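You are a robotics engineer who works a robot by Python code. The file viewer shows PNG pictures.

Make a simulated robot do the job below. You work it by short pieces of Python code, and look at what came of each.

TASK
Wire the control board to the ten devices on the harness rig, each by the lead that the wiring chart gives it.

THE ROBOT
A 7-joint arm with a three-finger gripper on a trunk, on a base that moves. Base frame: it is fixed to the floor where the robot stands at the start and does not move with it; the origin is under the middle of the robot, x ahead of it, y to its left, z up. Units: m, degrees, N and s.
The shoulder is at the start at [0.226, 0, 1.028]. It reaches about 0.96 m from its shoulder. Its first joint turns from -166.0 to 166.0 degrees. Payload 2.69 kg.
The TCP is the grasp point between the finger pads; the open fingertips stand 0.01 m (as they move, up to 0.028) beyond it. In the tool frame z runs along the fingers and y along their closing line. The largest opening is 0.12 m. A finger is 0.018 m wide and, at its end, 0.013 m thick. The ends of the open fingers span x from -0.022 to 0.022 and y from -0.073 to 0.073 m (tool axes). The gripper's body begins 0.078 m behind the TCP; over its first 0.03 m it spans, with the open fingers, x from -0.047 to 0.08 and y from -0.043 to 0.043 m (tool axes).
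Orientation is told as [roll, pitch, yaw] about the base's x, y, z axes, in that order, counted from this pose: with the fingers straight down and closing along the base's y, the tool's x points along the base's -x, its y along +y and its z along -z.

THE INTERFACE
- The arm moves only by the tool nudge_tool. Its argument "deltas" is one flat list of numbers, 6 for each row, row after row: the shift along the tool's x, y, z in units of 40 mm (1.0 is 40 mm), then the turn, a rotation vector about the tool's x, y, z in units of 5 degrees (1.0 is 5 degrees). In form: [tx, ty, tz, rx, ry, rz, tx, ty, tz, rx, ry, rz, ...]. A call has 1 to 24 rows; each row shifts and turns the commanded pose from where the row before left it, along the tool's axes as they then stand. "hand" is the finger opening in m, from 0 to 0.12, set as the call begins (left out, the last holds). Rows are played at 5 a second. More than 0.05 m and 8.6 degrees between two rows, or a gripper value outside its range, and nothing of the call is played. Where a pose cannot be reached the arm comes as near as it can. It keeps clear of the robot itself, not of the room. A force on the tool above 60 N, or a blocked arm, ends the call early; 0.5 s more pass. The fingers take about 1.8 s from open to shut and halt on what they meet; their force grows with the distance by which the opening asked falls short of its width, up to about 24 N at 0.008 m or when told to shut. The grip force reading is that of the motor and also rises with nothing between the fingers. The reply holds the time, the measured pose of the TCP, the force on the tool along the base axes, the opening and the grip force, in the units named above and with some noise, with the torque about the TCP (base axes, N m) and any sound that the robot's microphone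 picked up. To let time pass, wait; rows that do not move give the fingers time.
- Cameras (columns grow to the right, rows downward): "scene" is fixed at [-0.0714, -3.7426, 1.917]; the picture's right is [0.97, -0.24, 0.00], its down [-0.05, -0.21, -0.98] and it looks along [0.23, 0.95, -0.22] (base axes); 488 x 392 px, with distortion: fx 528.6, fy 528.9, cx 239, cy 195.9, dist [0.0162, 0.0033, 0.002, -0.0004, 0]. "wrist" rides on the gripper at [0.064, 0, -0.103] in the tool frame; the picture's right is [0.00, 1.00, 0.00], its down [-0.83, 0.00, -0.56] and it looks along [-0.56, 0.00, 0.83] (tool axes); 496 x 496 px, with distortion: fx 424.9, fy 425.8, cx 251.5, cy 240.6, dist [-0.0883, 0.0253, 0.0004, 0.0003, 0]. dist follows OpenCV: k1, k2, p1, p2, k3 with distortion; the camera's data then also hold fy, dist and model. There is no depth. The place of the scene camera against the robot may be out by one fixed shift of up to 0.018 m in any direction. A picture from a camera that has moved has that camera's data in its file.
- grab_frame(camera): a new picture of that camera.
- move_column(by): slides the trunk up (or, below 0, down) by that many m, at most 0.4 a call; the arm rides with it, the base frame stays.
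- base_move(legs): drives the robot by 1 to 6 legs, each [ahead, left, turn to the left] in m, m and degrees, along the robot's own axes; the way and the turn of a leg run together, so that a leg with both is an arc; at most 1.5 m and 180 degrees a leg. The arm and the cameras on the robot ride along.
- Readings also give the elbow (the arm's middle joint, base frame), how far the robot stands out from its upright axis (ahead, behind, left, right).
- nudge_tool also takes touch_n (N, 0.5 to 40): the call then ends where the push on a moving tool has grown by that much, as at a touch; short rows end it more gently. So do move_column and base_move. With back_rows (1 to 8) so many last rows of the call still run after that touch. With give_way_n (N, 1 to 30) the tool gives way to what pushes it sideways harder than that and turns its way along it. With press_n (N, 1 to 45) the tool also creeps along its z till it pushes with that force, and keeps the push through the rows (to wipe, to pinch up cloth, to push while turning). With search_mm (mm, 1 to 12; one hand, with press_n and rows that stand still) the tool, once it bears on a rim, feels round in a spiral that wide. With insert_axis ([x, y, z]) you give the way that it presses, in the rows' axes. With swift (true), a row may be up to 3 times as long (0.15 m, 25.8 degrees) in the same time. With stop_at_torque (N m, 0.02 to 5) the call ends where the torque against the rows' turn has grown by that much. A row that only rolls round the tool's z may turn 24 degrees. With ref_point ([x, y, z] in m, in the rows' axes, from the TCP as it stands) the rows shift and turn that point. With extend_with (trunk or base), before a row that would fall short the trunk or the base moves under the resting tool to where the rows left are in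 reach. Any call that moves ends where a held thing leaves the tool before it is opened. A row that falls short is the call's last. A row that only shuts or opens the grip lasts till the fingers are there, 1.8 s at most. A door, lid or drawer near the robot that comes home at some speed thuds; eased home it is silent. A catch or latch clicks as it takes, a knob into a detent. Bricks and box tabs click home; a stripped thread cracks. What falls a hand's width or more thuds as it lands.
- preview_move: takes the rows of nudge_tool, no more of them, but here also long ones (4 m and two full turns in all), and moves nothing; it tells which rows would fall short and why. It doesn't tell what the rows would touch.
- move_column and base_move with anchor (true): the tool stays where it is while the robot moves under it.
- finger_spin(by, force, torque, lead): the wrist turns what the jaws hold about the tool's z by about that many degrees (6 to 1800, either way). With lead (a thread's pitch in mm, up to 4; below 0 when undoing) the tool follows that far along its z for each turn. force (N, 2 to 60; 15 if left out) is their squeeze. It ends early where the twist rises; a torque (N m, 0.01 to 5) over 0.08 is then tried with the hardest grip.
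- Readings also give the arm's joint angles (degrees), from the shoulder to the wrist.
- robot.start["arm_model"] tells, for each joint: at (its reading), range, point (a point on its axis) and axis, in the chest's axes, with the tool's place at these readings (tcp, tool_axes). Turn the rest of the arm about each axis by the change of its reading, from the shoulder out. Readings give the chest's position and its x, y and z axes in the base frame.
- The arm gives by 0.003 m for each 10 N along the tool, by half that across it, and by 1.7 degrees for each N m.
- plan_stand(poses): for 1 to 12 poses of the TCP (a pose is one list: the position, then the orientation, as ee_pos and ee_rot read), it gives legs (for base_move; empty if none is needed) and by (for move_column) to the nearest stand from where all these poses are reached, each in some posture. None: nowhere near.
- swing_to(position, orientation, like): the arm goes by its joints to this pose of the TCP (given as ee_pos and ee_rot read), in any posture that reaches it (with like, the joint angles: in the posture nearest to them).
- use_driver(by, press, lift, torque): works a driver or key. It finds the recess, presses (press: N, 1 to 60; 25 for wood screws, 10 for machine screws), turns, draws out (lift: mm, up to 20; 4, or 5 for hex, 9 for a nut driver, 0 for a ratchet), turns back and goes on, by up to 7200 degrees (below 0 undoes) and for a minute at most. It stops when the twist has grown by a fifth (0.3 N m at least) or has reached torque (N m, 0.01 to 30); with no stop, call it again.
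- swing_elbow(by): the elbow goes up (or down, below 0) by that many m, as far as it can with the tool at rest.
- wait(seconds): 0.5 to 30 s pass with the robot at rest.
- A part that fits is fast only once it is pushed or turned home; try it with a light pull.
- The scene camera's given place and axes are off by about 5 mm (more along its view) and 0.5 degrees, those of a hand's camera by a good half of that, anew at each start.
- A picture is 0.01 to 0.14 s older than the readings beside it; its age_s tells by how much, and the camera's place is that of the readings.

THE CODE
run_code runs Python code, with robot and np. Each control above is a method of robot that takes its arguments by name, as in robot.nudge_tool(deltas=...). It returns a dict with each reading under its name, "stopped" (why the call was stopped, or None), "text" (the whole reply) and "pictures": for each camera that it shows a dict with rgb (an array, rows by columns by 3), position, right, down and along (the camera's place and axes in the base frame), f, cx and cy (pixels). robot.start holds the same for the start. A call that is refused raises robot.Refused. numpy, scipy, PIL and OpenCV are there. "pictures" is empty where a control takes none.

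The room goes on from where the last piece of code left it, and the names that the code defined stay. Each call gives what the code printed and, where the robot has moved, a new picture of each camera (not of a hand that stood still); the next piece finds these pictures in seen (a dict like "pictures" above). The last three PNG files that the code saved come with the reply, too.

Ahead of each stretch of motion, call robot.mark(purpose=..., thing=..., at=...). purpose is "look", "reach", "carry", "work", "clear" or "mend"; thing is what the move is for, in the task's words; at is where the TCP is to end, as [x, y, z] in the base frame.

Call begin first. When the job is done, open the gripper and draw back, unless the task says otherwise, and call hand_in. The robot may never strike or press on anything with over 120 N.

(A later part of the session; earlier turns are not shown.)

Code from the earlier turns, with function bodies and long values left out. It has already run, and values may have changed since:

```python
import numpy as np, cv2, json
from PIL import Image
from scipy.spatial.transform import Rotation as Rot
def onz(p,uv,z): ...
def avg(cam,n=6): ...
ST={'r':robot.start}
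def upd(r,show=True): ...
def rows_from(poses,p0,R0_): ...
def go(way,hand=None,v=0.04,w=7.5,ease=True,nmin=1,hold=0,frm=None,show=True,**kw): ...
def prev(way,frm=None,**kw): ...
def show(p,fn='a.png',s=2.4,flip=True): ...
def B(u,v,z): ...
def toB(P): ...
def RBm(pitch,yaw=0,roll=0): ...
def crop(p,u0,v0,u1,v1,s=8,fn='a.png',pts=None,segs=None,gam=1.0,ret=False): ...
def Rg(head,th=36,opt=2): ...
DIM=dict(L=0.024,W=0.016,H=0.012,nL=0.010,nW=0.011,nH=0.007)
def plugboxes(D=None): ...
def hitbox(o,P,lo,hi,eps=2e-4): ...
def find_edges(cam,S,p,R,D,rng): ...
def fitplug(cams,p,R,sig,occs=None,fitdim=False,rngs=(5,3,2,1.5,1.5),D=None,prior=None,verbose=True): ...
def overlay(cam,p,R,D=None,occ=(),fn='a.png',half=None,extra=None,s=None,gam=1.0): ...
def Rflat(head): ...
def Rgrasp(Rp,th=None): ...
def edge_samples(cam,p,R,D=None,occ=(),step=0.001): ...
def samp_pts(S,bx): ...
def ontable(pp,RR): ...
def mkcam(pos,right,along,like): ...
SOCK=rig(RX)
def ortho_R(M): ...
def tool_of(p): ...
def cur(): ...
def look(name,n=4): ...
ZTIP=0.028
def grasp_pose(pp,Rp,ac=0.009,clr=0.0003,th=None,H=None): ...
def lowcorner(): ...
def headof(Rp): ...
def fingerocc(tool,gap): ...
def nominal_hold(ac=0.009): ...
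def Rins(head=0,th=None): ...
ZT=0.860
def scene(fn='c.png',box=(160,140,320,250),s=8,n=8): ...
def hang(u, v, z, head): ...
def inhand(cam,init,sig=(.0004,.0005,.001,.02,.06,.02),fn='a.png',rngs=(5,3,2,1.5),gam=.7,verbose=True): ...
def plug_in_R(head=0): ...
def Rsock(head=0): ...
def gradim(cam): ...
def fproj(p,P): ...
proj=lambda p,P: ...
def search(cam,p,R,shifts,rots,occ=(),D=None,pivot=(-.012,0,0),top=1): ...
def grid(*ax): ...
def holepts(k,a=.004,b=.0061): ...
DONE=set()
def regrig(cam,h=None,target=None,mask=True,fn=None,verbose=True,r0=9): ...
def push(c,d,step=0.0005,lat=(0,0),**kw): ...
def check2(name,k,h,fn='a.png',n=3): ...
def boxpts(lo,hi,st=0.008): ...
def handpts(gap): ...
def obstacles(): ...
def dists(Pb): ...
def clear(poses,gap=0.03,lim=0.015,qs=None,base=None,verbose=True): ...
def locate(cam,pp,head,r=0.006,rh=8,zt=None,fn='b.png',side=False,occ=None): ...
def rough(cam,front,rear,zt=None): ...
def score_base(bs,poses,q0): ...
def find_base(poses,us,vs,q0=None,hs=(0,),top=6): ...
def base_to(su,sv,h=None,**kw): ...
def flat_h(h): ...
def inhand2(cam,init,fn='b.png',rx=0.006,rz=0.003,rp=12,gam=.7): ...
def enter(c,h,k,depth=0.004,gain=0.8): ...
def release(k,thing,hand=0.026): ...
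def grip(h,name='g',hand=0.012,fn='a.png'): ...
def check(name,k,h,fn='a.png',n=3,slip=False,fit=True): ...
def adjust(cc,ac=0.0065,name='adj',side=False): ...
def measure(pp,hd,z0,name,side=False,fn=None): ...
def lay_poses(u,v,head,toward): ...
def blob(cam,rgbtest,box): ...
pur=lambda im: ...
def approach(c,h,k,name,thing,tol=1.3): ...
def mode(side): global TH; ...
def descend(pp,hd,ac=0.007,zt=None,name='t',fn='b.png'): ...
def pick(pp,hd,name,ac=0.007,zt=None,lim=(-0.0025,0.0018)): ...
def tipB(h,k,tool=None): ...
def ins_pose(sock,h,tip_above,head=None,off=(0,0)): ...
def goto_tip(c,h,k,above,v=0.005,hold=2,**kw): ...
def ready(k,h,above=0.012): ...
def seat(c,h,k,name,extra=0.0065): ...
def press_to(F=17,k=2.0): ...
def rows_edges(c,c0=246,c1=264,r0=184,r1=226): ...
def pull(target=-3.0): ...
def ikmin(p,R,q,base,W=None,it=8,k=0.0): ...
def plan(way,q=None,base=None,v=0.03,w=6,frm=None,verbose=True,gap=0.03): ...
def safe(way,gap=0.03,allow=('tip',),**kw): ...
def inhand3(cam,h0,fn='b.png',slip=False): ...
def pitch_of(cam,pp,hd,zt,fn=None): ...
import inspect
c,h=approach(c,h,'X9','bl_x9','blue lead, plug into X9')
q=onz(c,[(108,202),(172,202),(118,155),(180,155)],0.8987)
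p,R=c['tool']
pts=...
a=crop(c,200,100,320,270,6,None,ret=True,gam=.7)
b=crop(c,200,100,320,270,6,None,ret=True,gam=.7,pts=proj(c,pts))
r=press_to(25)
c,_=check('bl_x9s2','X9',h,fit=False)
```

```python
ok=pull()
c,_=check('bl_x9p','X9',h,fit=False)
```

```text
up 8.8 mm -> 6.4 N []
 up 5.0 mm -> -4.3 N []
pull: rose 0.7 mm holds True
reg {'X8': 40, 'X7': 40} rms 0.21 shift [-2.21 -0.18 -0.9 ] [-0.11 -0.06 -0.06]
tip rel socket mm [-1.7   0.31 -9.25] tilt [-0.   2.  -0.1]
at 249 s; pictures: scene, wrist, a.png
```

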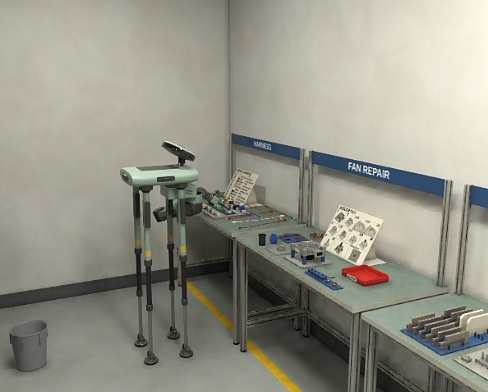

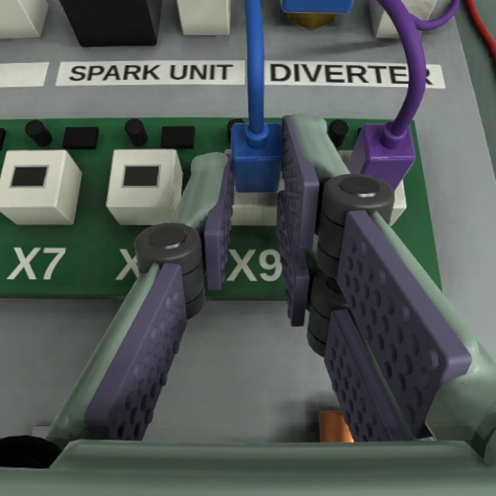

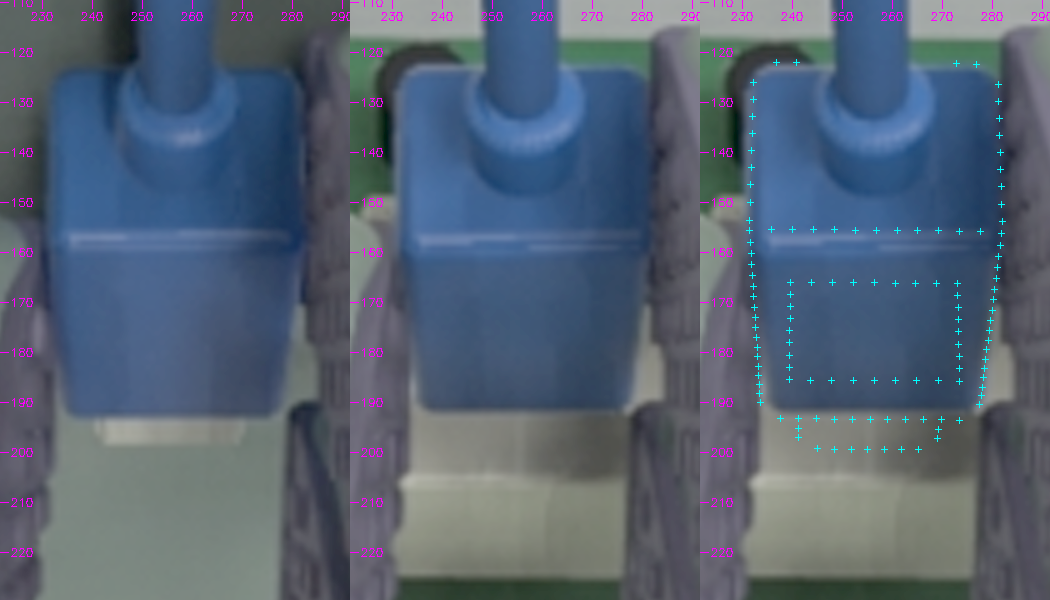

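```python
sc=scene(box=(235,195,285,230),s=24,n=16)
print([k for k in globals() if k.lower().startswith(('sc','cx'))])
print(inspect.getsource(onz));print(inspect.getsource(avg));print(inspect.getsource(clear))
```

```text
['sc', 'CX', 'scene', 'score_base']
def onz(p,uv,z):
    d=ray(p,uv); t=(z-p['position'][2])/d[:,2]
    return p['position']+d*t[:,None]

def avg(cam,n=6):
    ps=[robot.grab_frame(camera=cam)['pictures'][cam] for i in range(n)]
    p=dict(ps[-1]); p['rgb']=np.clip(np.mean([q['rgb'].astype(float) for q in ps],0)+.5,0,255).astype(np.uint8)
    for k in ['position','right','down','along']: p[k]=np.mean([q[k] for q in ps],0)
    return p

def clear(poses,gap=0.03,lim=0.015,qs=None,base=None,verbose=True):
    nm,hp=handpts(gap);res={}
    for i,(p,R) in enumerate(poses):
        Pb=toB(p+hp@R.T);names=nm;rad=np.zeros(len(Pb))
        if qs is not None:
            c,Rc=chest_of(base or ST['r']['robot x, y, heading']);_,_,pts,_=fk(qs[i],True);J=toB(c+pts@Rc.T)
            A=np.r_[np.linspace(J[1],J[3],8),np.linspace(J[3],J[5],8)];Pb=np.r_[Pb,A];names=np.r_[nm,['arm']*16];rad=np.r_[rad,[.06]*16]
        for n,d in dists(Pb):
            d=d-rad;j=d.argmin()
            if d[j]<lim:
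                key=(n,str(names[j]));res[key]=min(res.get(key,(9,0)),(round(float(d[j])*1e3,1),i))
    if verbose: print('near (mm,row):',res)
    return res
at 249 s; pictures: c.png
```

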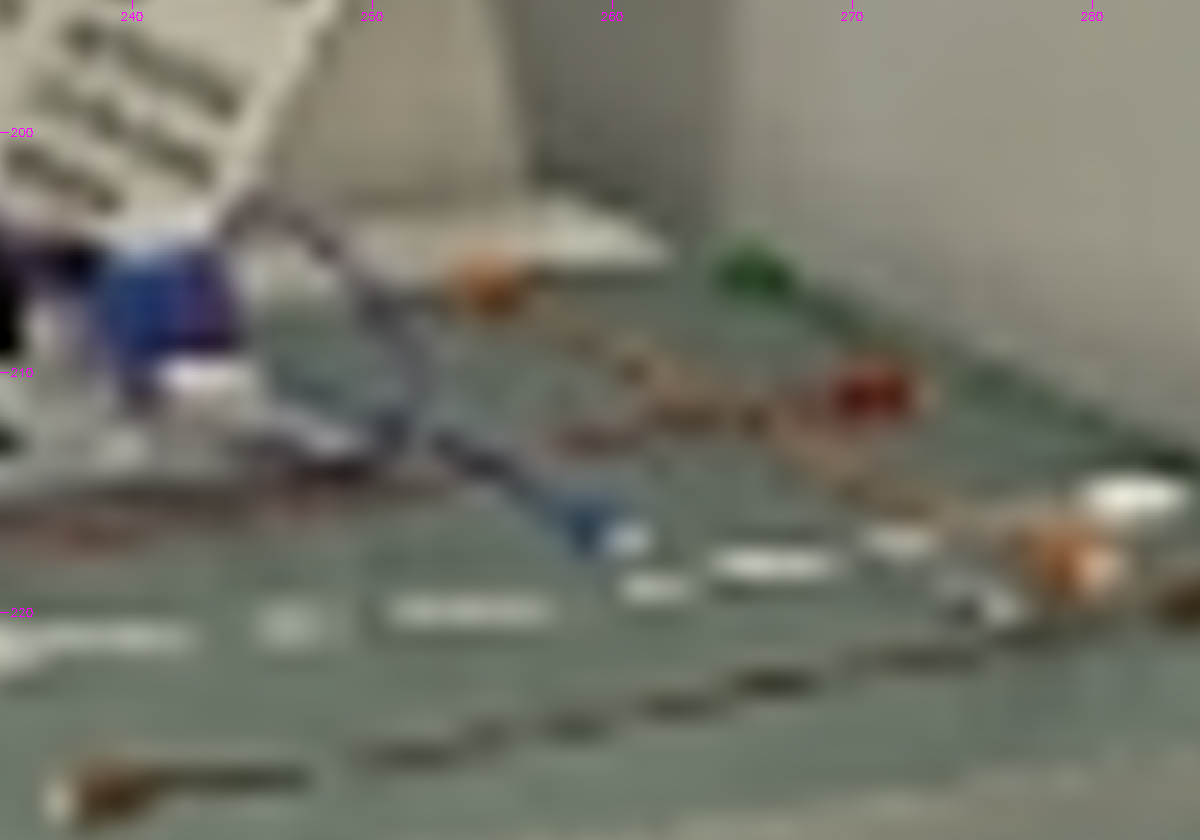

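```python
q=toB(onz(sc,[(280.3,218),(275.8,219.8),(237,227.7),(260.4,216.9),(258.8,216.3)],0.867));print(q.round(3))
off=np.mean(np.array([(0.303,-0.669),(0.249,-0.694),(-0.11,-0.76)])-q[:3,:2],0);print(off,q[3,:2]+off)
SOFF=off
def hoverpose(u,v,head,dz=0.05,ac=0.007):
    G,Rt=grasp_pose(B(u,v,ZT+DIM['H']/2),Rflat(head),ac=ac,clr=0);return (G+[0,0,dz],Rt)
p,R=cur();back=(p-R[:,2]*0.035+[0,0,0.02],R)
e=q[3,:2]+off
way=[back,(B(-0.06,-0.37,1.06),RBm(50,-10)),(B(0.08,-0.50,1.07),RBm(10,-60)),hoverpose(e[0],e[1]+.005,-85,0.07)]
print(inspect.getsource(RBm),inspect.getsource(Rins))
print(plan(way,verbose=2))
```

```text
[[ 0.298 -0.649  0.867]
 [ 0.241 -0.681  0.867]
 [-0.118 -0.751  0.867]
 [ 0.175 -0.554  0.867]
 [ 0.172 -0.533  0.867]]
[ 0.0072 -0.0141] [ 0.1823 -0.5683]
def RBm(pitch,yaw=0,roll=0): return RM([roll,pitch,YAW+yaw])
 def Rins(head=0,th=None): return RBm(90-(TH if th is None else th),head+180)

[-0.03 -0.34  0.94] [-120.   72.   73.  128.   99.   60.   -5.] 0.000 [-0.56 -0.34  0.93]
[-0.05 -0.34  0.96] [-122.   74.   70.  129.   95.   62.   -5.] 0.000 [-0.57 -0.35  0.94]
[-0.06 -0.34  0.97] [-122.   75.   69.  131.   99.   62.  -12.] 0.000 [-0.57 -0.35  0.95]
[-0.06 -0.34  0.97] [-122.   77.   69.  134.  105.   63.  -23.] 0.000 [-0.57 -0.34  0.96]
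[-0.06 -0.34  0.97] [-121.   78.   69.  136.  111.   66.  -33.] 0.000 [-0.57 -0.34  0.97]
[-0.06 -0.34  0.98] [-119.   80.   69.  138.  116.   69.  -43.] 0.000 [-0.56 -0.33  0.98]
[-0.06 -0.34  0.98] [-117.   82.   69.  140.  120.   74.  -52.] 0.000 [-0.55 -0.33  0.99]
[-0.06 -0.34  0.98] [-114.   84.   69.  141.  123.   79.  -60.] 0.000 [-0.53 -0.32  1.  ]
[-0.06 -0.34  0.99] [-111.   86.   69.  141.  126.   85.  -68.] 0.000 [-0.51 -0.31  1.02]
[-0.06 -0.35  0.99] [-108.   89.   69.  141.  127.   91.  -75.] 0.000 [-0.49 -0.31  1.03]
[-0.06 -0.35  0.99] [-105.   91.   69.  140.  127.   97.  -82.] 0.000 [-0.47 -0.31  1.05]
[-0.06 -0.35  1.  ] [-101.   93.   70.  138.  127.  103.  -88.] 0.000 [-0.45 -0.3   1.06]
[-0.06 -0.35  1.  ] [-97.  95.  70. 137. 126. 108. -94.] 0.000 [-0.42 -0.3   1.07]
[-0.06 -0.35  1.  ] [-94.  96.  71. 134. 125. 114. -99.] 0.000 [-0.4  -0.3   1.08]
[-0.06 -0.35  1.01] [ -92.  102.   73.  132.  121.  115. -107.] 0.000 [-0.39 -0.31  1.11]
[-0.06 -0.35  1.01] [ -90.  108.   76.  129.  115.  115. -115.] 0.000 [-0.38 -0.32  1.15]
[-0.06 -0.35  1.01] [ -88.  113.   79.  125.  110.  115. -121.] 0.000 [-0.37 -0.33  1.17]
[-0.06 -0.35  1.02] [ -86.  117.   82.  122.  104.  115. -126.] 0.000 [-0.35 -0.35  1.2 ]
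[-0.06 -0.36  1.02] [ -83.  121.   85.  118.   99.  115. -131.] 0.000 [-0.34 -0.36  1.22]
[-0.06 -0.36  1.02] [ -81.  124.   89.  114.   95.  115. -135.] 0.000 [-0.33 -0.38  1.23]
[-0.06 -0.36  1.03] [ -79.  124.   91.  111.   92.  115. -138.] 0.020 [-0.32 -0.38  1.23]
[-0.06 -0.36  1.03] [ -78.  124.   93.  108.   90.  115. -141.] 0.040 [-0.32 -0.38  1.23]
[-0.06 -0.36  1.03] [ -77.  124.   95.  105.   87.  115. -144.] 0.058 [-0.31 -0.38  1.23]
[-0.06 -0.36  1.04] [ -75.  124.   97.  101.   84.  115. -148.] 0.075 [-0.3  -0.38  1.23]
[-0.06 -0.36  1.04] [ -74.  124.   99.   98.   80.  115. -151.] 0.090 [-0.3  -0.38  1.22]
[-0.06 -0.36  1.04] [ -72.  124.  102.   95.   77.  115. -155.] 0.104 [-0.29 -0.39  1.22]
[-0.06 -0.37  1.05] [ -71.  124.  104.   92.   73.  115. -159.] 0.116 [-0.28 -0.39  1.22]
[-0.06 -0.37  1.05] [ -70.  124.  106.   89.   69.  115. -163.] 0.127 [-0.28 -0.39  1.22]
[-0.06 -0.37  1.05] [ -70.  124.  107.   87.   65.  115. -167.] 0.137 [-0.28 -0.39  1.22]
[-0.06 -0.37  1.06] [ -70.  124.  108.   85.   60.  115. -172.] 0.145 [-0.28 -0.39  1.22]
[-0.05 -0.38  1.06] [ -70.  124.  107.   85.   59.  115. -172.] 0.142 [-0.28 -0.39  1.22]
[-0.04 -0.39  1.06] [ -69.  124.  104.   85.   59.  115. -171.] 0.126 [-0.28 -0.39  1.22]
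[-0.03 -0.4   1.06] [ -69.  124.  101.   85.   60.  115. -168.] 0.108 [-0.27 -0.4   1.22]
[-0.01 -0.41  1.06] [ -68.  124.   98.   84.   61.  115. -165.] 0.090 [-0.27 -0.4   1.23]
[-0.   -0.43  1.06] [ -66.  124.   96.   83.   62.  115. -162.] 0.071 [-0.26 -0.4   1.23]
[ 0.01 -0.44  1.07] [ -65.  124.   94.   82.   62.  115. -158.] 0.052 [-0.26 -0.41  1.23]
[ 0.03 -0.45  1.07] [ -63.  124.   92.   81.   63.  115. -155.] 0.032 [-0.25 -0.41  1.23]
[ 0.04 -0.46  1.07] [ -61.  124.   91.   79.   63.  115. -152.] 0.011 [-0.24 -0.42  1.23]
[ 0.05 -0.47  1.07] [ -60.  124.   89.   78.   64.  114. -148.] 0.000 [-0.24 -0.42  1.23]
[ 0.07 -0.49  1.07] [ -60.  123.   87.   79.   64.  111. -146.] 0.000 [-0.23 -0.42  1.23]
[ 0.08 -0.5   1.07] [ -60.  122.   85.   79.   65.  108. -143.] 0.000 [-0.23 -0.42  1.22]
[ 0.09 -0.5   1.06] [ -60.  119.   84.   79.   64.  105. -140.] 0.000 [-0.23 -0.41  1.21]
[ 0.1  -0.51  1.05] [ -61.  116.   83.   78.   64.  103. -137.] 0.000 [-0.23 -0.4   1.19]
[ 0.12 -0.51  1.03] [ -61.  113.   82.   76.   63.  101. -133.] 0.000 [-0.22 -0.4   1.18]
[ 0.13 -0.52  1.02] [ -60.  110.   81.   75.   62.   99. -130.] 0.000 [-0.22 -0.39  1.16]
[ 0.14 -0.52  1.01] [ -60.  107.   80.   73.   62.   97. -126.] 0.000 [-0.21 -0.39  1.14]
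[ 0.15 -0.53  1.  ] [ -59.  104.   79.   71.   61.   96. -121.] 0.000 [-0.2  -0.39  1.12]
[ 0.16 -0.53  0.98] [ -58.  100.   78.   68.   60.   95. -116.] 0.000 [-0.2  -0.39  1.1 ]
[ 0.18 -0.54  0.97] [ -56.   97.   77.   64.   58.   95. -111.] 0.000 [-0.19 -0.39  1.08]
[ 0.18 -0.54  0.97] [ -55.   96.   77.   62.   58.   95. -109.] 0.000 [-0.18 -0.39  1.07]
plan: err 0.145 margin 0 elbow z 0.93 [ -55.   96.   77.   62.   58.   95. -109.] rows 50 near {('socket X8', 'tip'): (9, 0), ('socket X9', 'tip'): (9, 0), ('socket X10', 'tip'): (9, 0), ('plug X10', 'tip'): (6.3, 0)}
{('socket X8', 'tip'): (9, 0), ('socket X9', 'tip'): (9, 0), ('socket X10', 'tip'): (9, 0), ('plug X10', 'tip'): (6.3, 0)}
at 249 s; pictures: none, as the robot has not moved
```

```python
way=[back,(B(-0.06,-0.38,1.04),RBm(45,190)),(B(0.09,-0.51,1.07),RBm(-5,240)),hoverpose(e[0],e[1]+.005,-85,0.07)]
print(plan(way,verbose=2));print(prev(way))
```

```text
[-0.03 -0.34  0.94] [-120.   72.   73.  128.   99.   60.   -5.] 0.000 [-0.56 -0.34  0.93]
[-0.05 -0.34  0.96] [-122.   74.   69.  129.   95.   62.   -5.] 0.000 [-0.57 -0.35  0.94]
[-0.06 -0.35  0.98] [-121.   78.   66.  130.   94.   65.  -12.] 0.000 [-0.57 -0.34  0.97]
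[-0.06 -0.36  1.01] [-118.   84.   62.  131.   92.   69.  -21.] 0.000 [-0.56 -0.33  1.01]
[-0.06 -0.38  1.03] [-116.   90.   59.  131.   90.   73.  -29.] 0.000 [-0.54 -0.32  1.05]
[-0.05 -0.39  1.04] [-112.   95.   59.  129.   88.   76.  -36.] 0.000 [-0.52 -0.32  1.08]
[-0.04 -0.4   1.04] [-108.  100.   59.  126.   86.   78.  -43.] 0.000 [-0.49 -0.32  1.11]
[-0.02 -0.41  1.05] [-104.  103.   61.  123.   84.   81.  -49.] 0.000 [-0.47 -0.32  1.13]
[-0.01 -0.42  1.05] [-100.  107.   62.  119.   81.   83.  -54.] 0.000 [-0.44 -0.32  1.15]
[ 0.   -0.43  1.05] [-95. 110.  64. 115.  78.  86. -59.] 0.000 [-0.41 -0.33  1.17]
[ 0.02 -0.45  1.06] [-91. 113.  66. 110.  75.  88. -63.] 0.000 [-0.38 -0.34  1.18]
[ 0.03 -0.46  1.06] [-86. 115.  69. 105.  72.  91. -67.] 0.000 [-0.36 -0.35  1.19]
[ 0.04 -0.47  1.06] [-81. 116.  71.  99.  69.  94. -70.] 0.000 [-0.33 -0.36  1.2 ]
[ 0.05 -0.48  1.06] [-76. 118.  74.  94.  66.  96. -73.] 0.000 [-0.31 -0.37  1.2 ]
[ 0.07 -0.49  1.07] [-71. 118.  77.  88.  63.  99. -76.] 0.000 [-0.28 -0.38  1.21]
[ 0.08 -0.5   1.07] [-66. 118.  80.  81.  61. 102. -79.] 0.000 [-0.25 -0.39  1.21]
[ 0.09 -0.51  1.07] [-62. 118.  82.  76.  58. 104. -82.] 0.000 [-0.23 -0.4   1.2 ]
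[ 0.1  -0.51  1.05] [-61. 116.  83.  73.  57. 103. -85.] 0.000 [-0.22 -0.4   1.19]
[ 0.12 -0.52  1.04] [-59. 114.  84.  71.  55. 102. -89.] 0.000 [-0.22 -0.4   1.18]
[ 0.13 -0.52  1.03] [-58. 112.  85.  69.  54. 100. -92.] 0.000 [-0.21 -0.4   1.16]
[ 0.14 -0.53  1.01] [-58. 109.  85.  67.  53.  98. -95.] 0.000 [-0.2  -0.4   1.15]
[ 0.15 -0.53  1.  ] [-57. 107.  86.  65.  51.  96. -98.] 0.000 [-0.2  -0.4   1.14]
[ 0.16 -0.53  0.99] [ -57.  105.   86.   64.   50.   94. -101.] 0.000 [-0.19 -0.39  1.12]
[ 0.18 -0.54  0.97] [ -56.  102.   86.   63.   49.   91. -104.] 0.000 [-0.19 -0.39  1.11]
[ 0.18 -0.54  0.97] [ -56.  101.   86.   62.   48.   90. -105.] 0.000 [-0.19 -0.39  1.1 ]
plan: err 0.000 margin 6 elbow z 0.93 [ -56.  101.   86.   62.   48.   90. -105.] rows 25 near {('socket X8', 'tip'): (9, 0), ('socket X9', 'tip'): (9, 0), ('socket X10', 'tip'): (9, 0), ('plug X10', 'tip'): (6.3, 0)}
{('socket X8', 'tip'): (9, 0), ('socket X9', 'tip'): (9, 0), ('socket X10', 'tip'): (9, 0), ('plug X10', 'tip'): (6.3, 0)}
every row is in reach
at 249 s; pictures: scene, wrist
```

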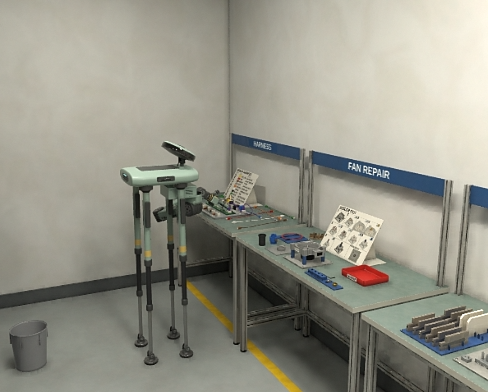

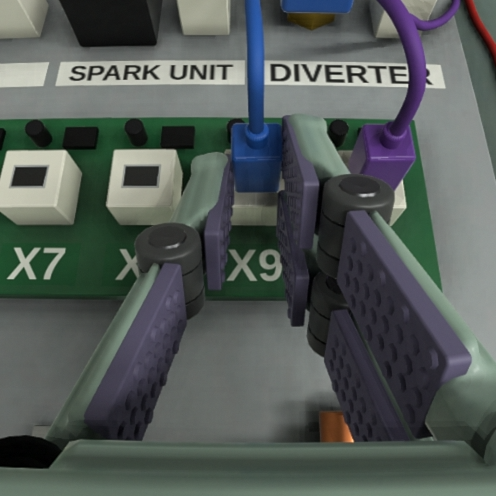

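```python
back=release('X9','blue lead at X9',hand=0.026)
go([back],v=0.02)
robot.mark(purpose='reach',thing='blue lead, free plug for RETURN sensor',at=list(hoverpose(e[0],e[1]+.005,-85,0)[0]))
go(way[1:],hand=0.03,v=0.04,w=7.5,hold=1)
cam=look('bl2_h',3);show(cam)
```

```text
t 249.7 p [0.802, 0.2446, 0.9249] r [0.2, 54.4, -168.5] F [-0.3, 0.1, 0.2] gap 0.0258 gf 0.3 q [-119.9, 71.2, 74.3, 127.0, 100.1, 59.2, -4.2] stop None ['mean force: [-0.2, 0.46, -0.07]', "joints allow a turn about the tool's z of: [10.0, -180.0]"]
t 250.9 p [0.7781, 0.2396, 0.9667] r [-0.3, 55.0, -168.8] F [0.2, 0.2, -0.9] gap 0.0258 gf 0.0 q [-120.5, 68.5, 65.8, 128.7, 96.4, 66.7, -3.1] stop None ["joints allow a turn about the tool's z of: [0.0, -170.0]"]
t 255.1 p [1.0453, 0.0865, 0.9681] r [0.3, -34.2, -73.8] F [0.4, -1.2, 0.3] gap 0.03 gf 0.1 q [-56.7, 98.1, 81.0, 63.4, 53.5, 92.0, -107.4] stop None ["joints allow a turn about the tool's z of: [280.0, -80.0]"]
at 255 s; pictures: scene, wrist, a.png
```

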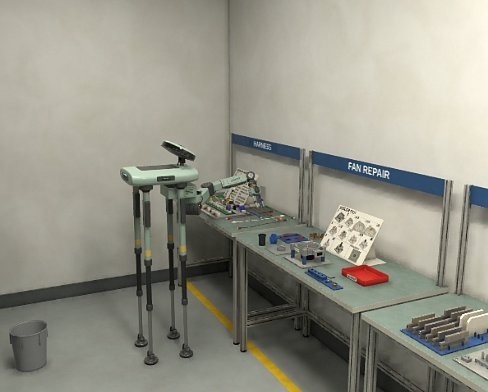

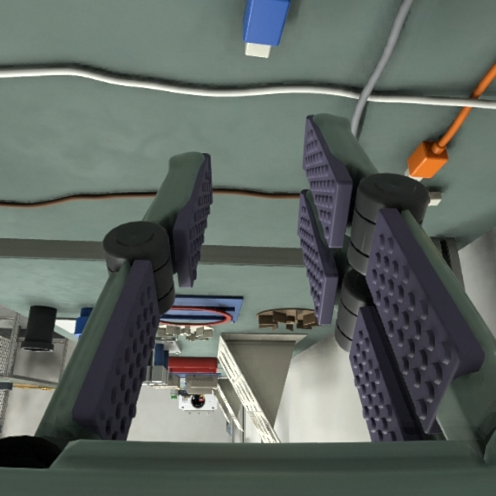

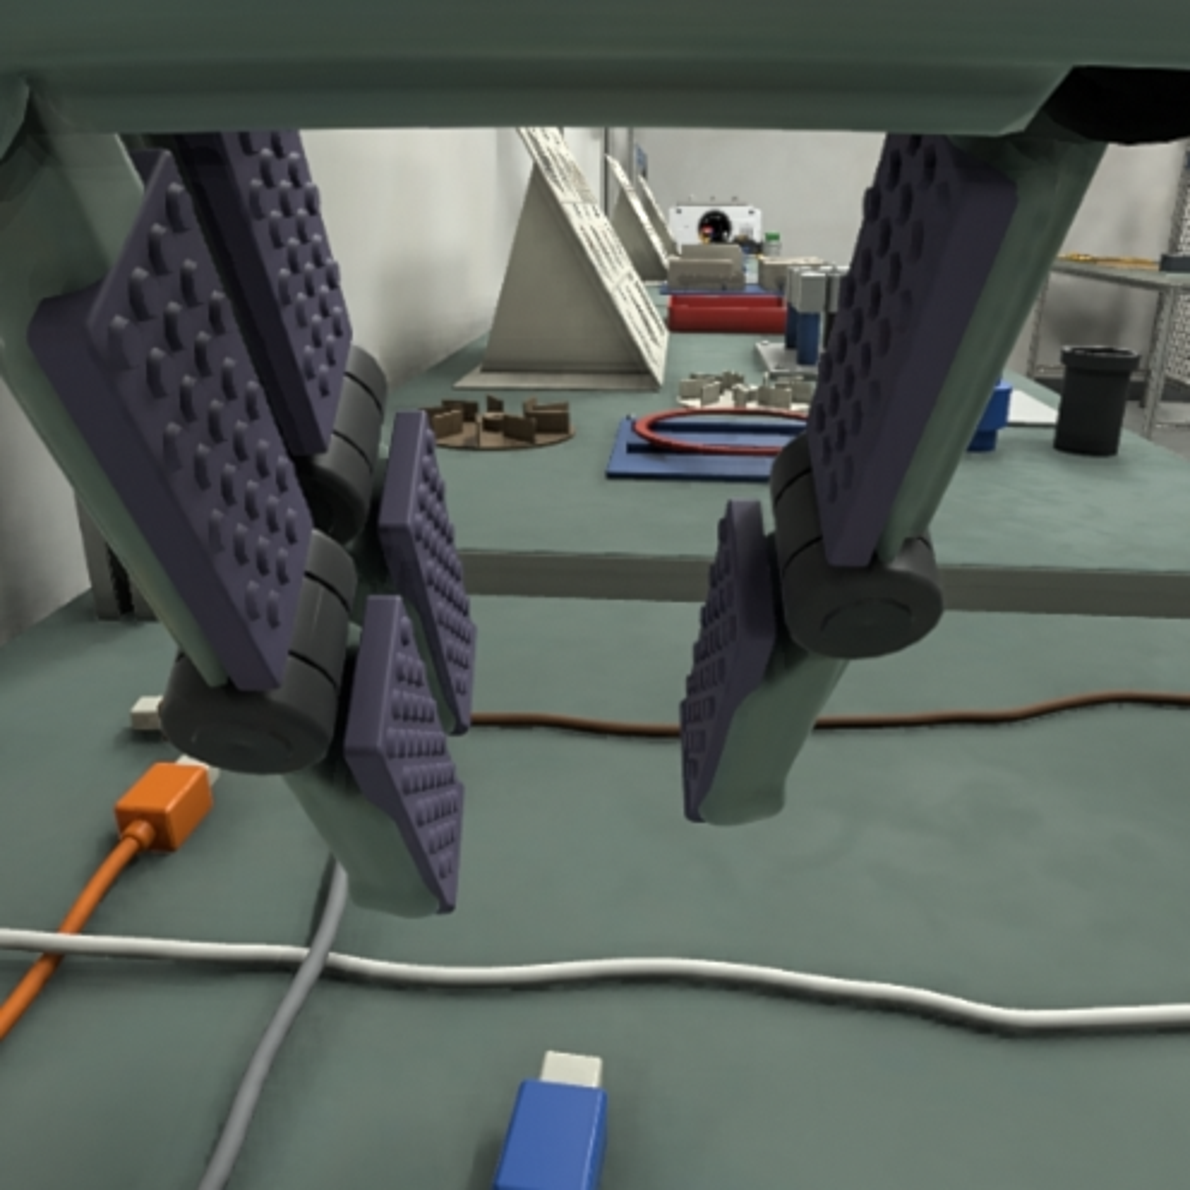

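```python
pp,hd=rough(cam,(262,44),(270,2));print(toB(pp),hd)
pp,hd=locate(cam,pp,hd,r=.005,rh=8)
```

```text
[ 0.1838 -0.5641  0.871 ] -92.05258996358596
search score 0.363 [-1.2066 -0.4479  0.    ] (0, 0, np.float64(-2.0))
fit n 146 rms 0.23 d [-0.23 -0.01 -0.01] [-0.   0.  -0.5] sd [0.13 0.07 0.1 ] [0.1 0.1 0.3] {}
plug at [ 0.1829 -0.5626  0.8665] heading -94.5
at 255 s; pictures: b.png
```

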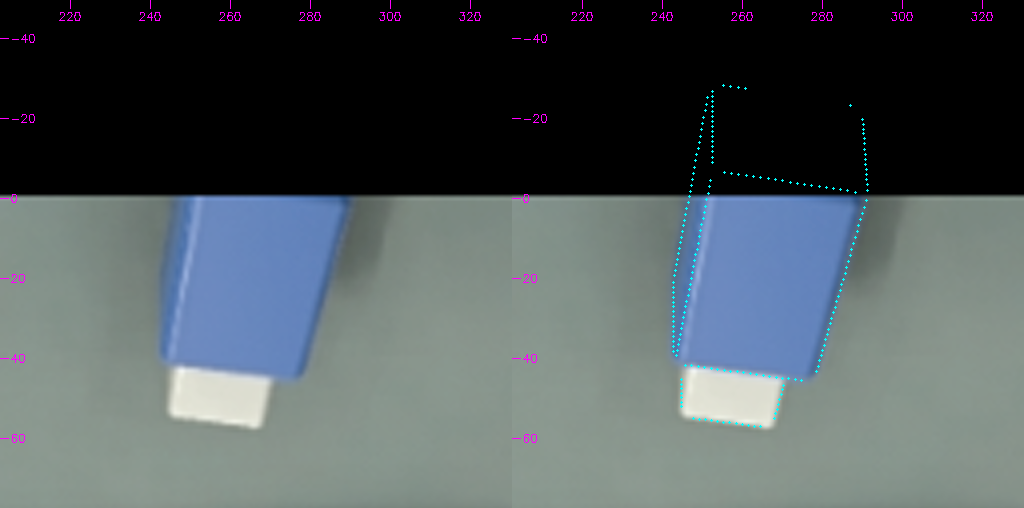

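```python
h0=nominal_hold(0.007)
D0=set(DONE)
for k,extra in [('PUMP',[]),('SPARK',[]),('FAN',[]),('X6',['RET']),('X7',['RET']),('X5',['RET']),('X8',['OVER']),('X4',['FLOW']),('X2',['PRESS']),('RET',[])]:
    DONE.clear();DONE.update(D0|set(extra));ST['head']=0
    print(k,extra,clear([ins_pose(k,h0,-0.0095)],gap=0.016,lim=0.02,verbose=False))
DONE.clear();DONE.update(D0)
```

```text
PUMP [] {('plate', 'tip'): (9, 0), ('plug X1', 'back'): (9, 0), ('socket PUMP', 'tip'): (1.3, 0), ('dev PUMP', 'tip'): (-2.0, 0), ('dev GAS', 'tip'): (9, 0)}
SPARK [] {('plate', 'tip'): (9, 0), ('plug X9', 'back'): (9, 0), ('socket SPARK', 'tip'): (1.3, 0), ('dev SPARK', 'tip'): (2.0, 0), ('dev DIV', 'tip'): (9, 0)}
FAN [] {('plate', 'tip'): (9, 0), ('socket FAN', 'tip'): (1.3, 0), ('dev FAN', 'tip'): (-2.0, 0), ('dev SPARK', 'tip'): (9, 0)}
X6 ['RET'] {('plate', 'tip'): (9, 0), ('socket X5', 'tip'): (9, 0), ('socket X6', 'tip'): (1.3, 0), ('socket X7', 'tip'): (9, 0), ('plug RET', 'back'): (9, 0)}
X7 ['RET'] {('plate', 'tip'): (9, 0), ('socket X6', 'tip'): (9, 0), ('socket X7', 'tip'): (1.3, 0), ('socket X8', 'tip'): (9, 0), ('plug RET', 'back'): (9, 0)}
X5 ['RET'] {('plate', 'tip'): (9, 0), ('socket X4', 'tip'): (9, 0), ('socket X5', 'tip'): (1.3, 0), ('socket X6', 'tip'): (9, 0), ('plug RET', 'palm'): (9, 0)}
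X8 ['OVER'] {('plate', 'tip'): (9, 0), ('socket X7', 'tip'): (9, 0), ('socket X8', 'tip'): (1.3, 0), ('socket X9', 'tip'): (9, 0), ('plug X9', 'tip'): (9, 0), ('plug OVER', 'back'): (9, 0)}
X4 ['FLOW'] {('plate', 'tip'): (9, 0), ('socket X3', 'tip'): (9, 0), ('socket X4', 'tip'): (1.3, 0), ('socket X5', 'tip'): (9, 0), ('plug FLOW', 'back'): (9, 0)}
X2 ['PRESS'] {('plate', 'tip'): (9, 0), ('socket X1', 'tip'): (9, 0), ('plug X1', 'tip'): (9, 0), ('socket X2', 'tip'): (1.3, 0), ('socket X3', 'tip'): (9, 0), ('plug PRESS', 'back'): (9, 0)}
RET [] {('plate', 'tip'): (9, 0), ('socket RET', 'tip'): (1.3, 0), ('dev RET', 'tip'): (9, 0)}
at 255 s; pictures: none, as the robot has not moved
```

```python
TH=33
G,Rt=grasp_pose(np.array([pp[0],pp[1],ZT+DIM['H']/2]),Rflat(hd),ac=0.007,clr=0)
if safe([(G+[0,0,0.022],Rt),(G+[0,0,0.001],Rt)]):
    robot.mark(purpose='reach',thing='blue lead, free plug for RETURN sensor',at=list(G))
    go([(G+[0,0,0.022],Rt)],v=0.018,w=5,hold=1)
    cam=look('bl2_h2',2);pp,hd=locate(cam,pp,hd,r=.004,rh=5,fn=None);pitch_of(cam,pp,hd,ZT)
    HOLD=pick(pp,hd,'bl3',ac=0.007,lim=(-0.0012,0.0007))
```

```text
plan: err 0.000 margin 20 elbow z 1.05 [-52.  93.  84.  57.  57.  94. -95.] rows 4 near {('bench', 'tip'): (1.0, 3)}
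t 256.4 p [1.0519, 0.0865, 0.9174] r [-0.3, -32.5, -82.6] F [-1.2, -0.8, -0.3] gap 0.03 gf 0.1 q [-52.0, 95.0, 84.0, 57.5, 56.3, 95.3, -96.4] stop None ["joints allow a turn about the tool's z of: [270.0, -80.0]"]
search score 0.524 [-0.2357 -0.8631  0.    ] (0, 0, np.float64(1.0))
fit n 110 rms 0.25 d [-0.57 -0.03 -0.01] [ 0.   0.  -0.3] sd [0.17 0.04 0.1 ] [0.1 0.1 0.2] {}
plug at [ 0.1822 -0.5617  0.8665] heading -93.8
search score 0.580 [-0.1  -0.01  0.  ] (0, np.float64(2.0), 0)
fit n 110 rms 0.25 d [-0.1   0.01  0.06] [0.  0.4 0. ] sd [0.16 0.04 0.12] [0.2 0.4 0.2] {}
tail up 2.4
t 259.0 p [1.0525, 0.089, 0.8951] r [0.1, -33.2, -82.7] F [0.4, 0.5, 0.4] gap 0.03 gf 0.0 q [-52.7, 93.0, 84.6, 58.3, 56.9, 93.7, -95.3] stop stopped in row 10: the force on the tool changed by as much as was asked; the commanded pose now lies on the row's line, as far along as the tool got ["joints allow a turn about the tool's z of: [270.0, -80.0]", "stopped in row 10: the force on the tool changed by as much as was asked; the commanded pose now lies on the row's line, as far along as the tool got"]
corner [ 0.1993 -0.5363  0.8598]
search score 0.532 [0.8 0.2 0. ] (0, 0, np.float64(0.5))
fit n 108 rms 0.29 d [ 0.04 -0.25  0.03] [ 0.   0.  -0.8] sd [0.2  0.04 0.09] [0.1 0.1 0.2] {}
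plug at [ 0.1821 -0.5625  0.866 ] heading -94.1
finger corner a,lat,h [7.4 0.3 7.4]
t 259.5 p [1.0525, 0.0891, 0.895] r [0.1, -33.2, -82.7] F [0.6, 0.5, -0.7] gap 0.016 gf 8.2 q [-52.7, 93.0, 84.6, 58.3, 56.9, 93.7, -95.3] stop None ['mean force: [-0.01, -0.31, 0.39]', "joints allow a turn about the tool's z of: [270.0, -80.0]"]
search score 0.581 [0.   0.   0.75] (0, np.float64(2.5), 0)
in hand [-4.53 -0.05 37.6 ] tip [-12.5   -0.05  43.3 ] turn [-0.   2.6  0.1] finger corner a,h [7.4 6.5] W 15.38
at 260 s; pictures: scene, wrist, b.png, a.png
```

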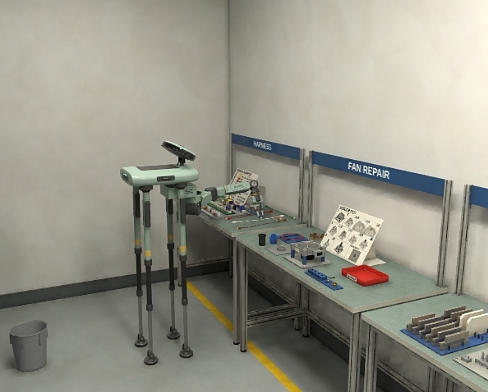

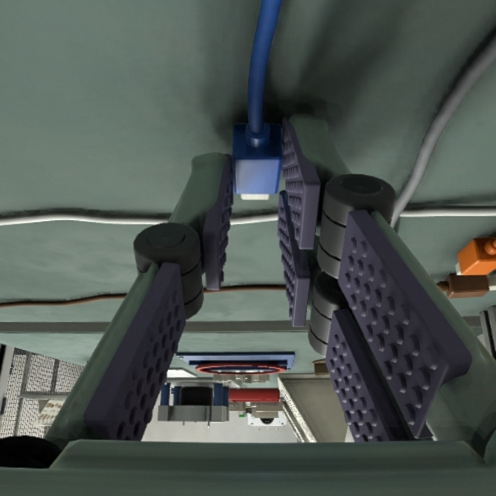

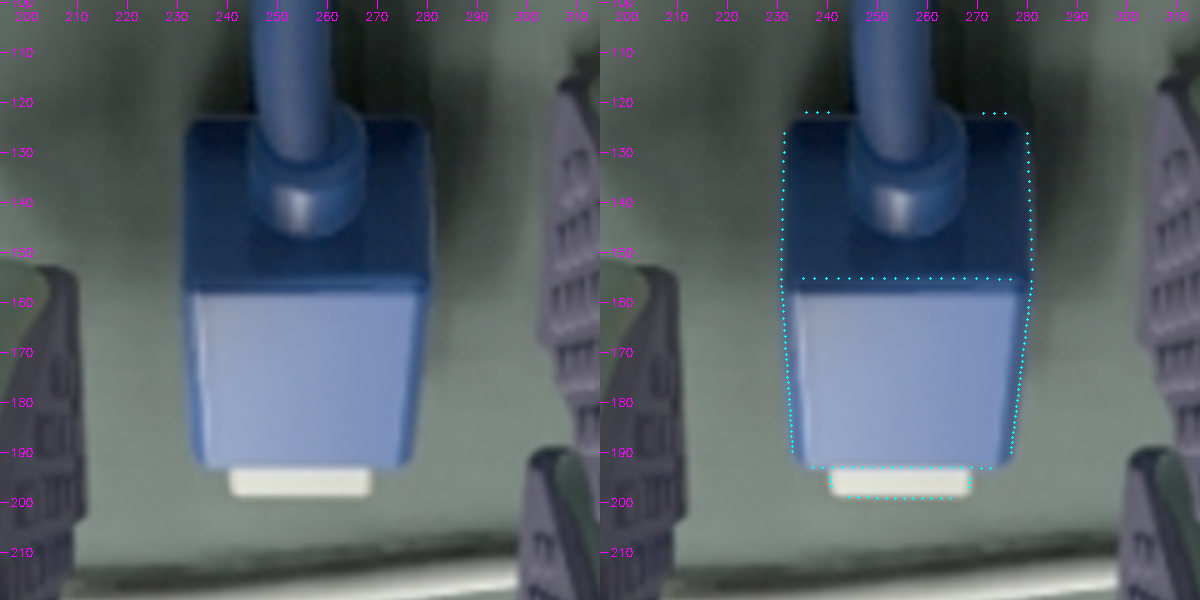

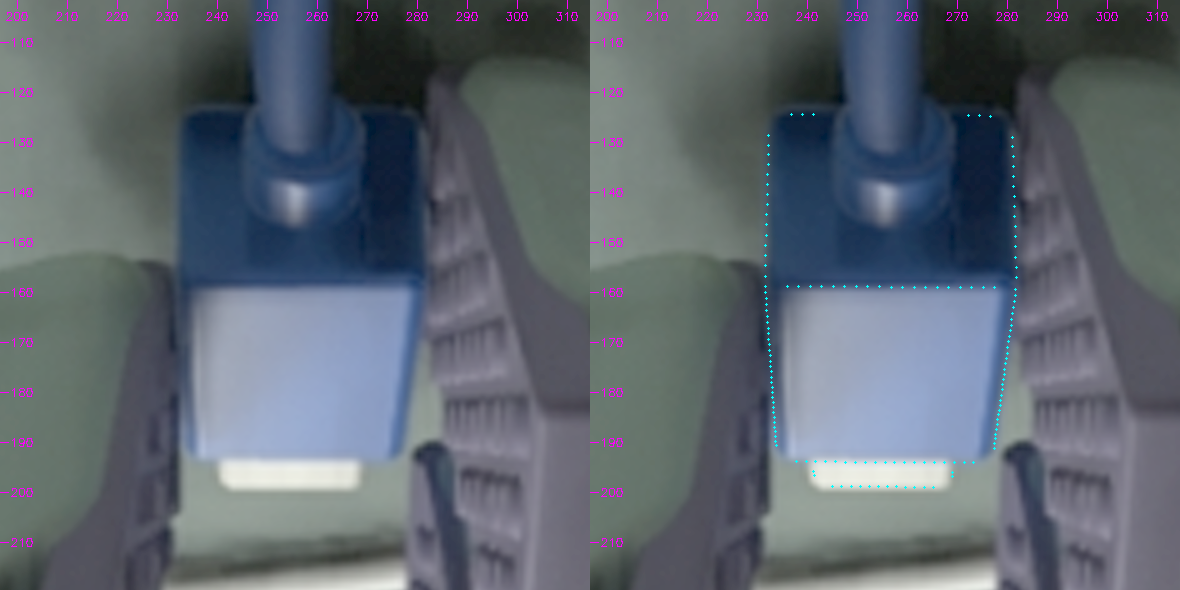

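```python
TH=34
def liftoff(zs=(0,0,0.001,0.003,0.007,0.013,0.022,0.034)):
    p,R=cur();return upd(robot.nudge_tool(deltas=rows_from([(p+[0,0,z],R) for z in zs],p,R)))
hfix=lambda h,dt:(h[0],Rot.from_euler('y',dt,degrees=True).as_matrix()@h[1])
p,R=cur();rd=ready('RET',HOLD)
way=[(p+[0,0,0.06],R),(B(0.15,-0.52,1.04),RBm(-10,255)),(B(0.04,-0.47,1.10),RBm(35,215)),(B(-0.10,-0.37,1.12),RBm(52,188)),(B(-0.14,-0.24,1.05),Rins(0))]+rd
print(plan(way,verbose=2,gap=0.016));print(prev(way))
```

```text
[ 0.18 -0.54  0.91] [-52.  94.  84.  58.  56.  95. -96.] 0.000 [-0.17 -0.4   1.06]
[ 0.18 -0.54  0.94] [-51.  97.  83.  56.  55.  97. -97.] 0.000 [-0.16 -0.41  1.07]
[ 0.18 -0.54  0.96] [-51.  99.  82.  55.  55.  99. -97.] 0.000 [-0.16 -0.41  1.09]
[ 0.17 -0.53  0.98] [-51. 103.  83.  57.  57. 101. -96.] 0.000 [-0.17 -0.41  1.11]
[ 0.16 -0.53  1.  ] [-51. 106.  83.  59.  59. 102. -95.] 0.000 [-0.17 -0.42  1.13]
[ 0.16 -0.52  1.02] [-52. 109.  84.  61.  61. 104. -94.] 0.000 [-0.18 -0.42  1.15]
[ 0.15 -0.52  1.04] [-53. 112.  84.  63.  63. 105. -92.] 0.000 [-0.18 -0.42  1.17]
[ 0.14 -0.51  1.05] [-55. 114.  83.  69.  64. 103. -90.] 0.000 [-0.2  -0.42  1.18]
[ 0.13 -0.51  1.05] [-59. 115.  81.  74.  66. 101. -88.] 0.000 [-0.22 -0.41  1.19]
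[ 0.12 -0.5   1.06] [-62. 117.  80.  80.  69. 100. -86.] 0.000 [-0.23 -0.4   1.2 ]
[ 0.1  -0.5   1.06] [-66. 118.  78.  85.  71.  98. -84.] 0.000 [-0.25 -0.39  1.2 ]
[ 0.09 -0.49  1.07] [-69. 119.  76.  91.  73.  96. -82.] 0.000 [-0.27 -0.39  1.21]
[ 0.08 -0.49  1.08] [-73. 120.  74.  96.  75.  94. -80.] 0.000 [-0.29 -0.38  1.21]
[ 0.07 -0.48  1.08] [-77. 120.  72. 101.  78.  92. -78.] 0.000 [-0.31 -0.37  1.22]
[ 0.06 -0.48  1.09] [-80. 120.  69. 106.  80.  90. -75.] 0.000 [-0.33 -0.37  1.22]
[ 0.05 -0.47  1.09] [-84. 120.  66. 110.  83.  89. -73.] 0.000 [-0.35 -0.36  1.22]
[ 0.04 -0.47  1.1 ] [-89. 118.  63. 115.  86.  87. -69.] 0.000 [-0.38 -0.35  1.21]
[ 0.01 -0.45  1.1 ] [-96. 114.  59. 120.  87.  84. -64.] 0.000 [-0.42 -0.34  1.19]
[-0.01 -0.43  1.11] [-102.  110.   55.  123.   88.   82.  -57.] 0.000 [-0.45 -0.33  1.17]
[-0.04 -0.42  1.11] [-107.  104.   52.  126.   87.   80.  -49.] 0.000 [-0.49 -0.32  1.14]
[-0.06 -0.4   1.11] [-112.   98.   49.  128.   86.   79.  -39.] 0.000 [-0.52 -0.32  1.1 ]
[-0.08 -0.38  1.12] [-116.   92.   46.  128.   84.   78.  -29.] 0.000 [-0.55 -0.33  1.06]
[-0.1  -0.36  1.11] [-119.   87.   46.  127.   82.   78.  -20.] 0.000 [-0.56 -0.33  1.03]
[-0.11 -0.34  1.1 ] [-120.   83.   47.  125.   82.   77.  -13.] 0.000 [-0.57 -0.34  1.01]
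[-0.12 -0.31  1.09] [-121.   79.   48.  123.   82.   77.   -7.] 0.000 [-0.58 -0.34  0.98]
[-0.13 -0.29  1.07] [-122.   76.   49.  120.   81.   78.    0.] 0.000 [-0.58 -0.34  0.96]
[-0.13 -0.26  1.06] [-122.   74.   50.  116.   80.   78.    7.] 0.000 [-0.58 -0.35  0.95]
[-0.14 -0.24  1.04] [-123.   71.   51.  113.   80.   78.   13.] 0.000 [-0.58 -0.35  0.93]
[-0.14 -0.23  1.01] [-123.   69.   53.  112.   82.   78.   16.] 0.000 [-0.58 -0.36  0.92]
[-0.14 -0.22  0.99] [-124.   66.   55.  112.   84.   78.   18.] 0.000 [-0.58 -0.36  0.9 ]
[-0.14 -0.21  0.96] [-125.   64.   58.  112.   86.   77.   21.] 0.000 [-0.58 -0.37  0.89]
[-0.14 -0.21  0.95] [-125.   62.   59.  112.   87.   76.   22.] 0.000 [-0.58 -0.38  0.88]
plan: err 0.000 margin 4 elbow z 0.88 [-125.   62.   59.  112.   87.   76.   22.] rows 32 near {('bench', 'tip'): (9, 0), ('socket RET', 'tip'): (9, 0)}
{('bench', 'tip'): (9, 0), ('socket RET', 'tip'): (9, 0)}
every row is in reach
at 260 s; pictures: scene, wrist
```

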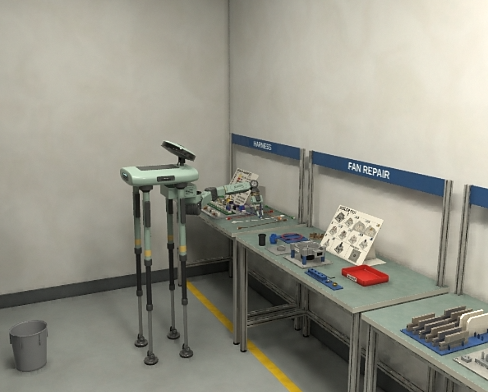

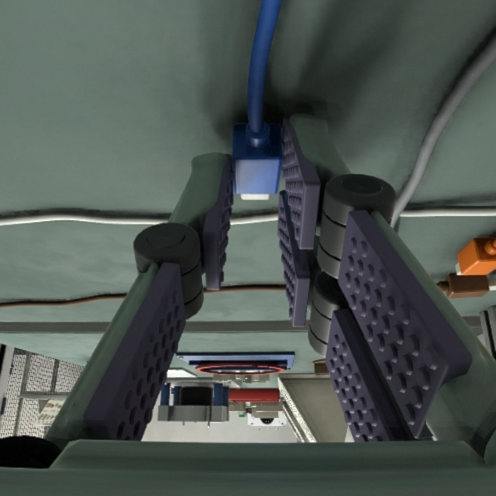

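```python
robot.mark(purpose='carry',thing='blue lead, plug for RETURN sensor',at=list(rd[1][0]))
liftoff()
cam=look('bl3_lift',2);h2=inhand3(cam,HOLD,fn=None)
if ST['r']['finger_gap']>0.0152:
    p,R=cur()
    way=[(p+[0,0,0.03],R),(B(0.19,-0.50,1.05),RBm(-15,260)),(B(0.06,-0.45,1.11),RBm(30,220))]
    if safe(way,gap=0.016):
        go(way,v=0.03,w=6);cam=look('bl3_mid',1);show(cam,flip=False);scene(box=(190,140,300,230),s=12)
```

```text
t 261.5 p [1.0523, 0.0897, 0.9304] r [0.3, -33.2, -82.5] F [-0.1, -0.3, -0.5] gap 0.016 gf 9.9 q [-52.0, 95.7, 83.3, 56.4, 55.5, 96.1, -96.3] stop None ["joints allow a turn about the tool's z of: [270.0, -80.0]"]
search score 0.629 [ 0.  0. -0.] (0, np.float64(0.0), 0)
in hand [-4.52 -0.07 37.62] tip [-12.6   -0.08  43.17] turn [-0.   0.5  0.1] finger corner a,h [7.4 6.8] W 15.53
plan: err 0.000 margin 1 elbow z 1.08 [-84. 122.  69. 104.  81.  89. -68.] rows 16 near {}
t 265.2 p [0.9189, 0.1484, 1.1064] r [1.1, 27.2, -125.9] F [-0.3, 0.4, 0.6] gap 0.016 gf 9.6 q [-78.8, 116.0, 66.4, 101.3, 85.0, 96.4, -70.6] stop stopped in row 16: the arm was blocked (arm near the robot's body); the commanded pose is now the measured one ["joints allow a turn about the tool's z of: [240.0, -10.0]", 'stops so far: 1', "stopped in row 16: the arm was blocked (arm near the robot's body); the commanded pose is now the measured one"]
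at 266 s; pictures: scene, wrist, a.png, c.png
```

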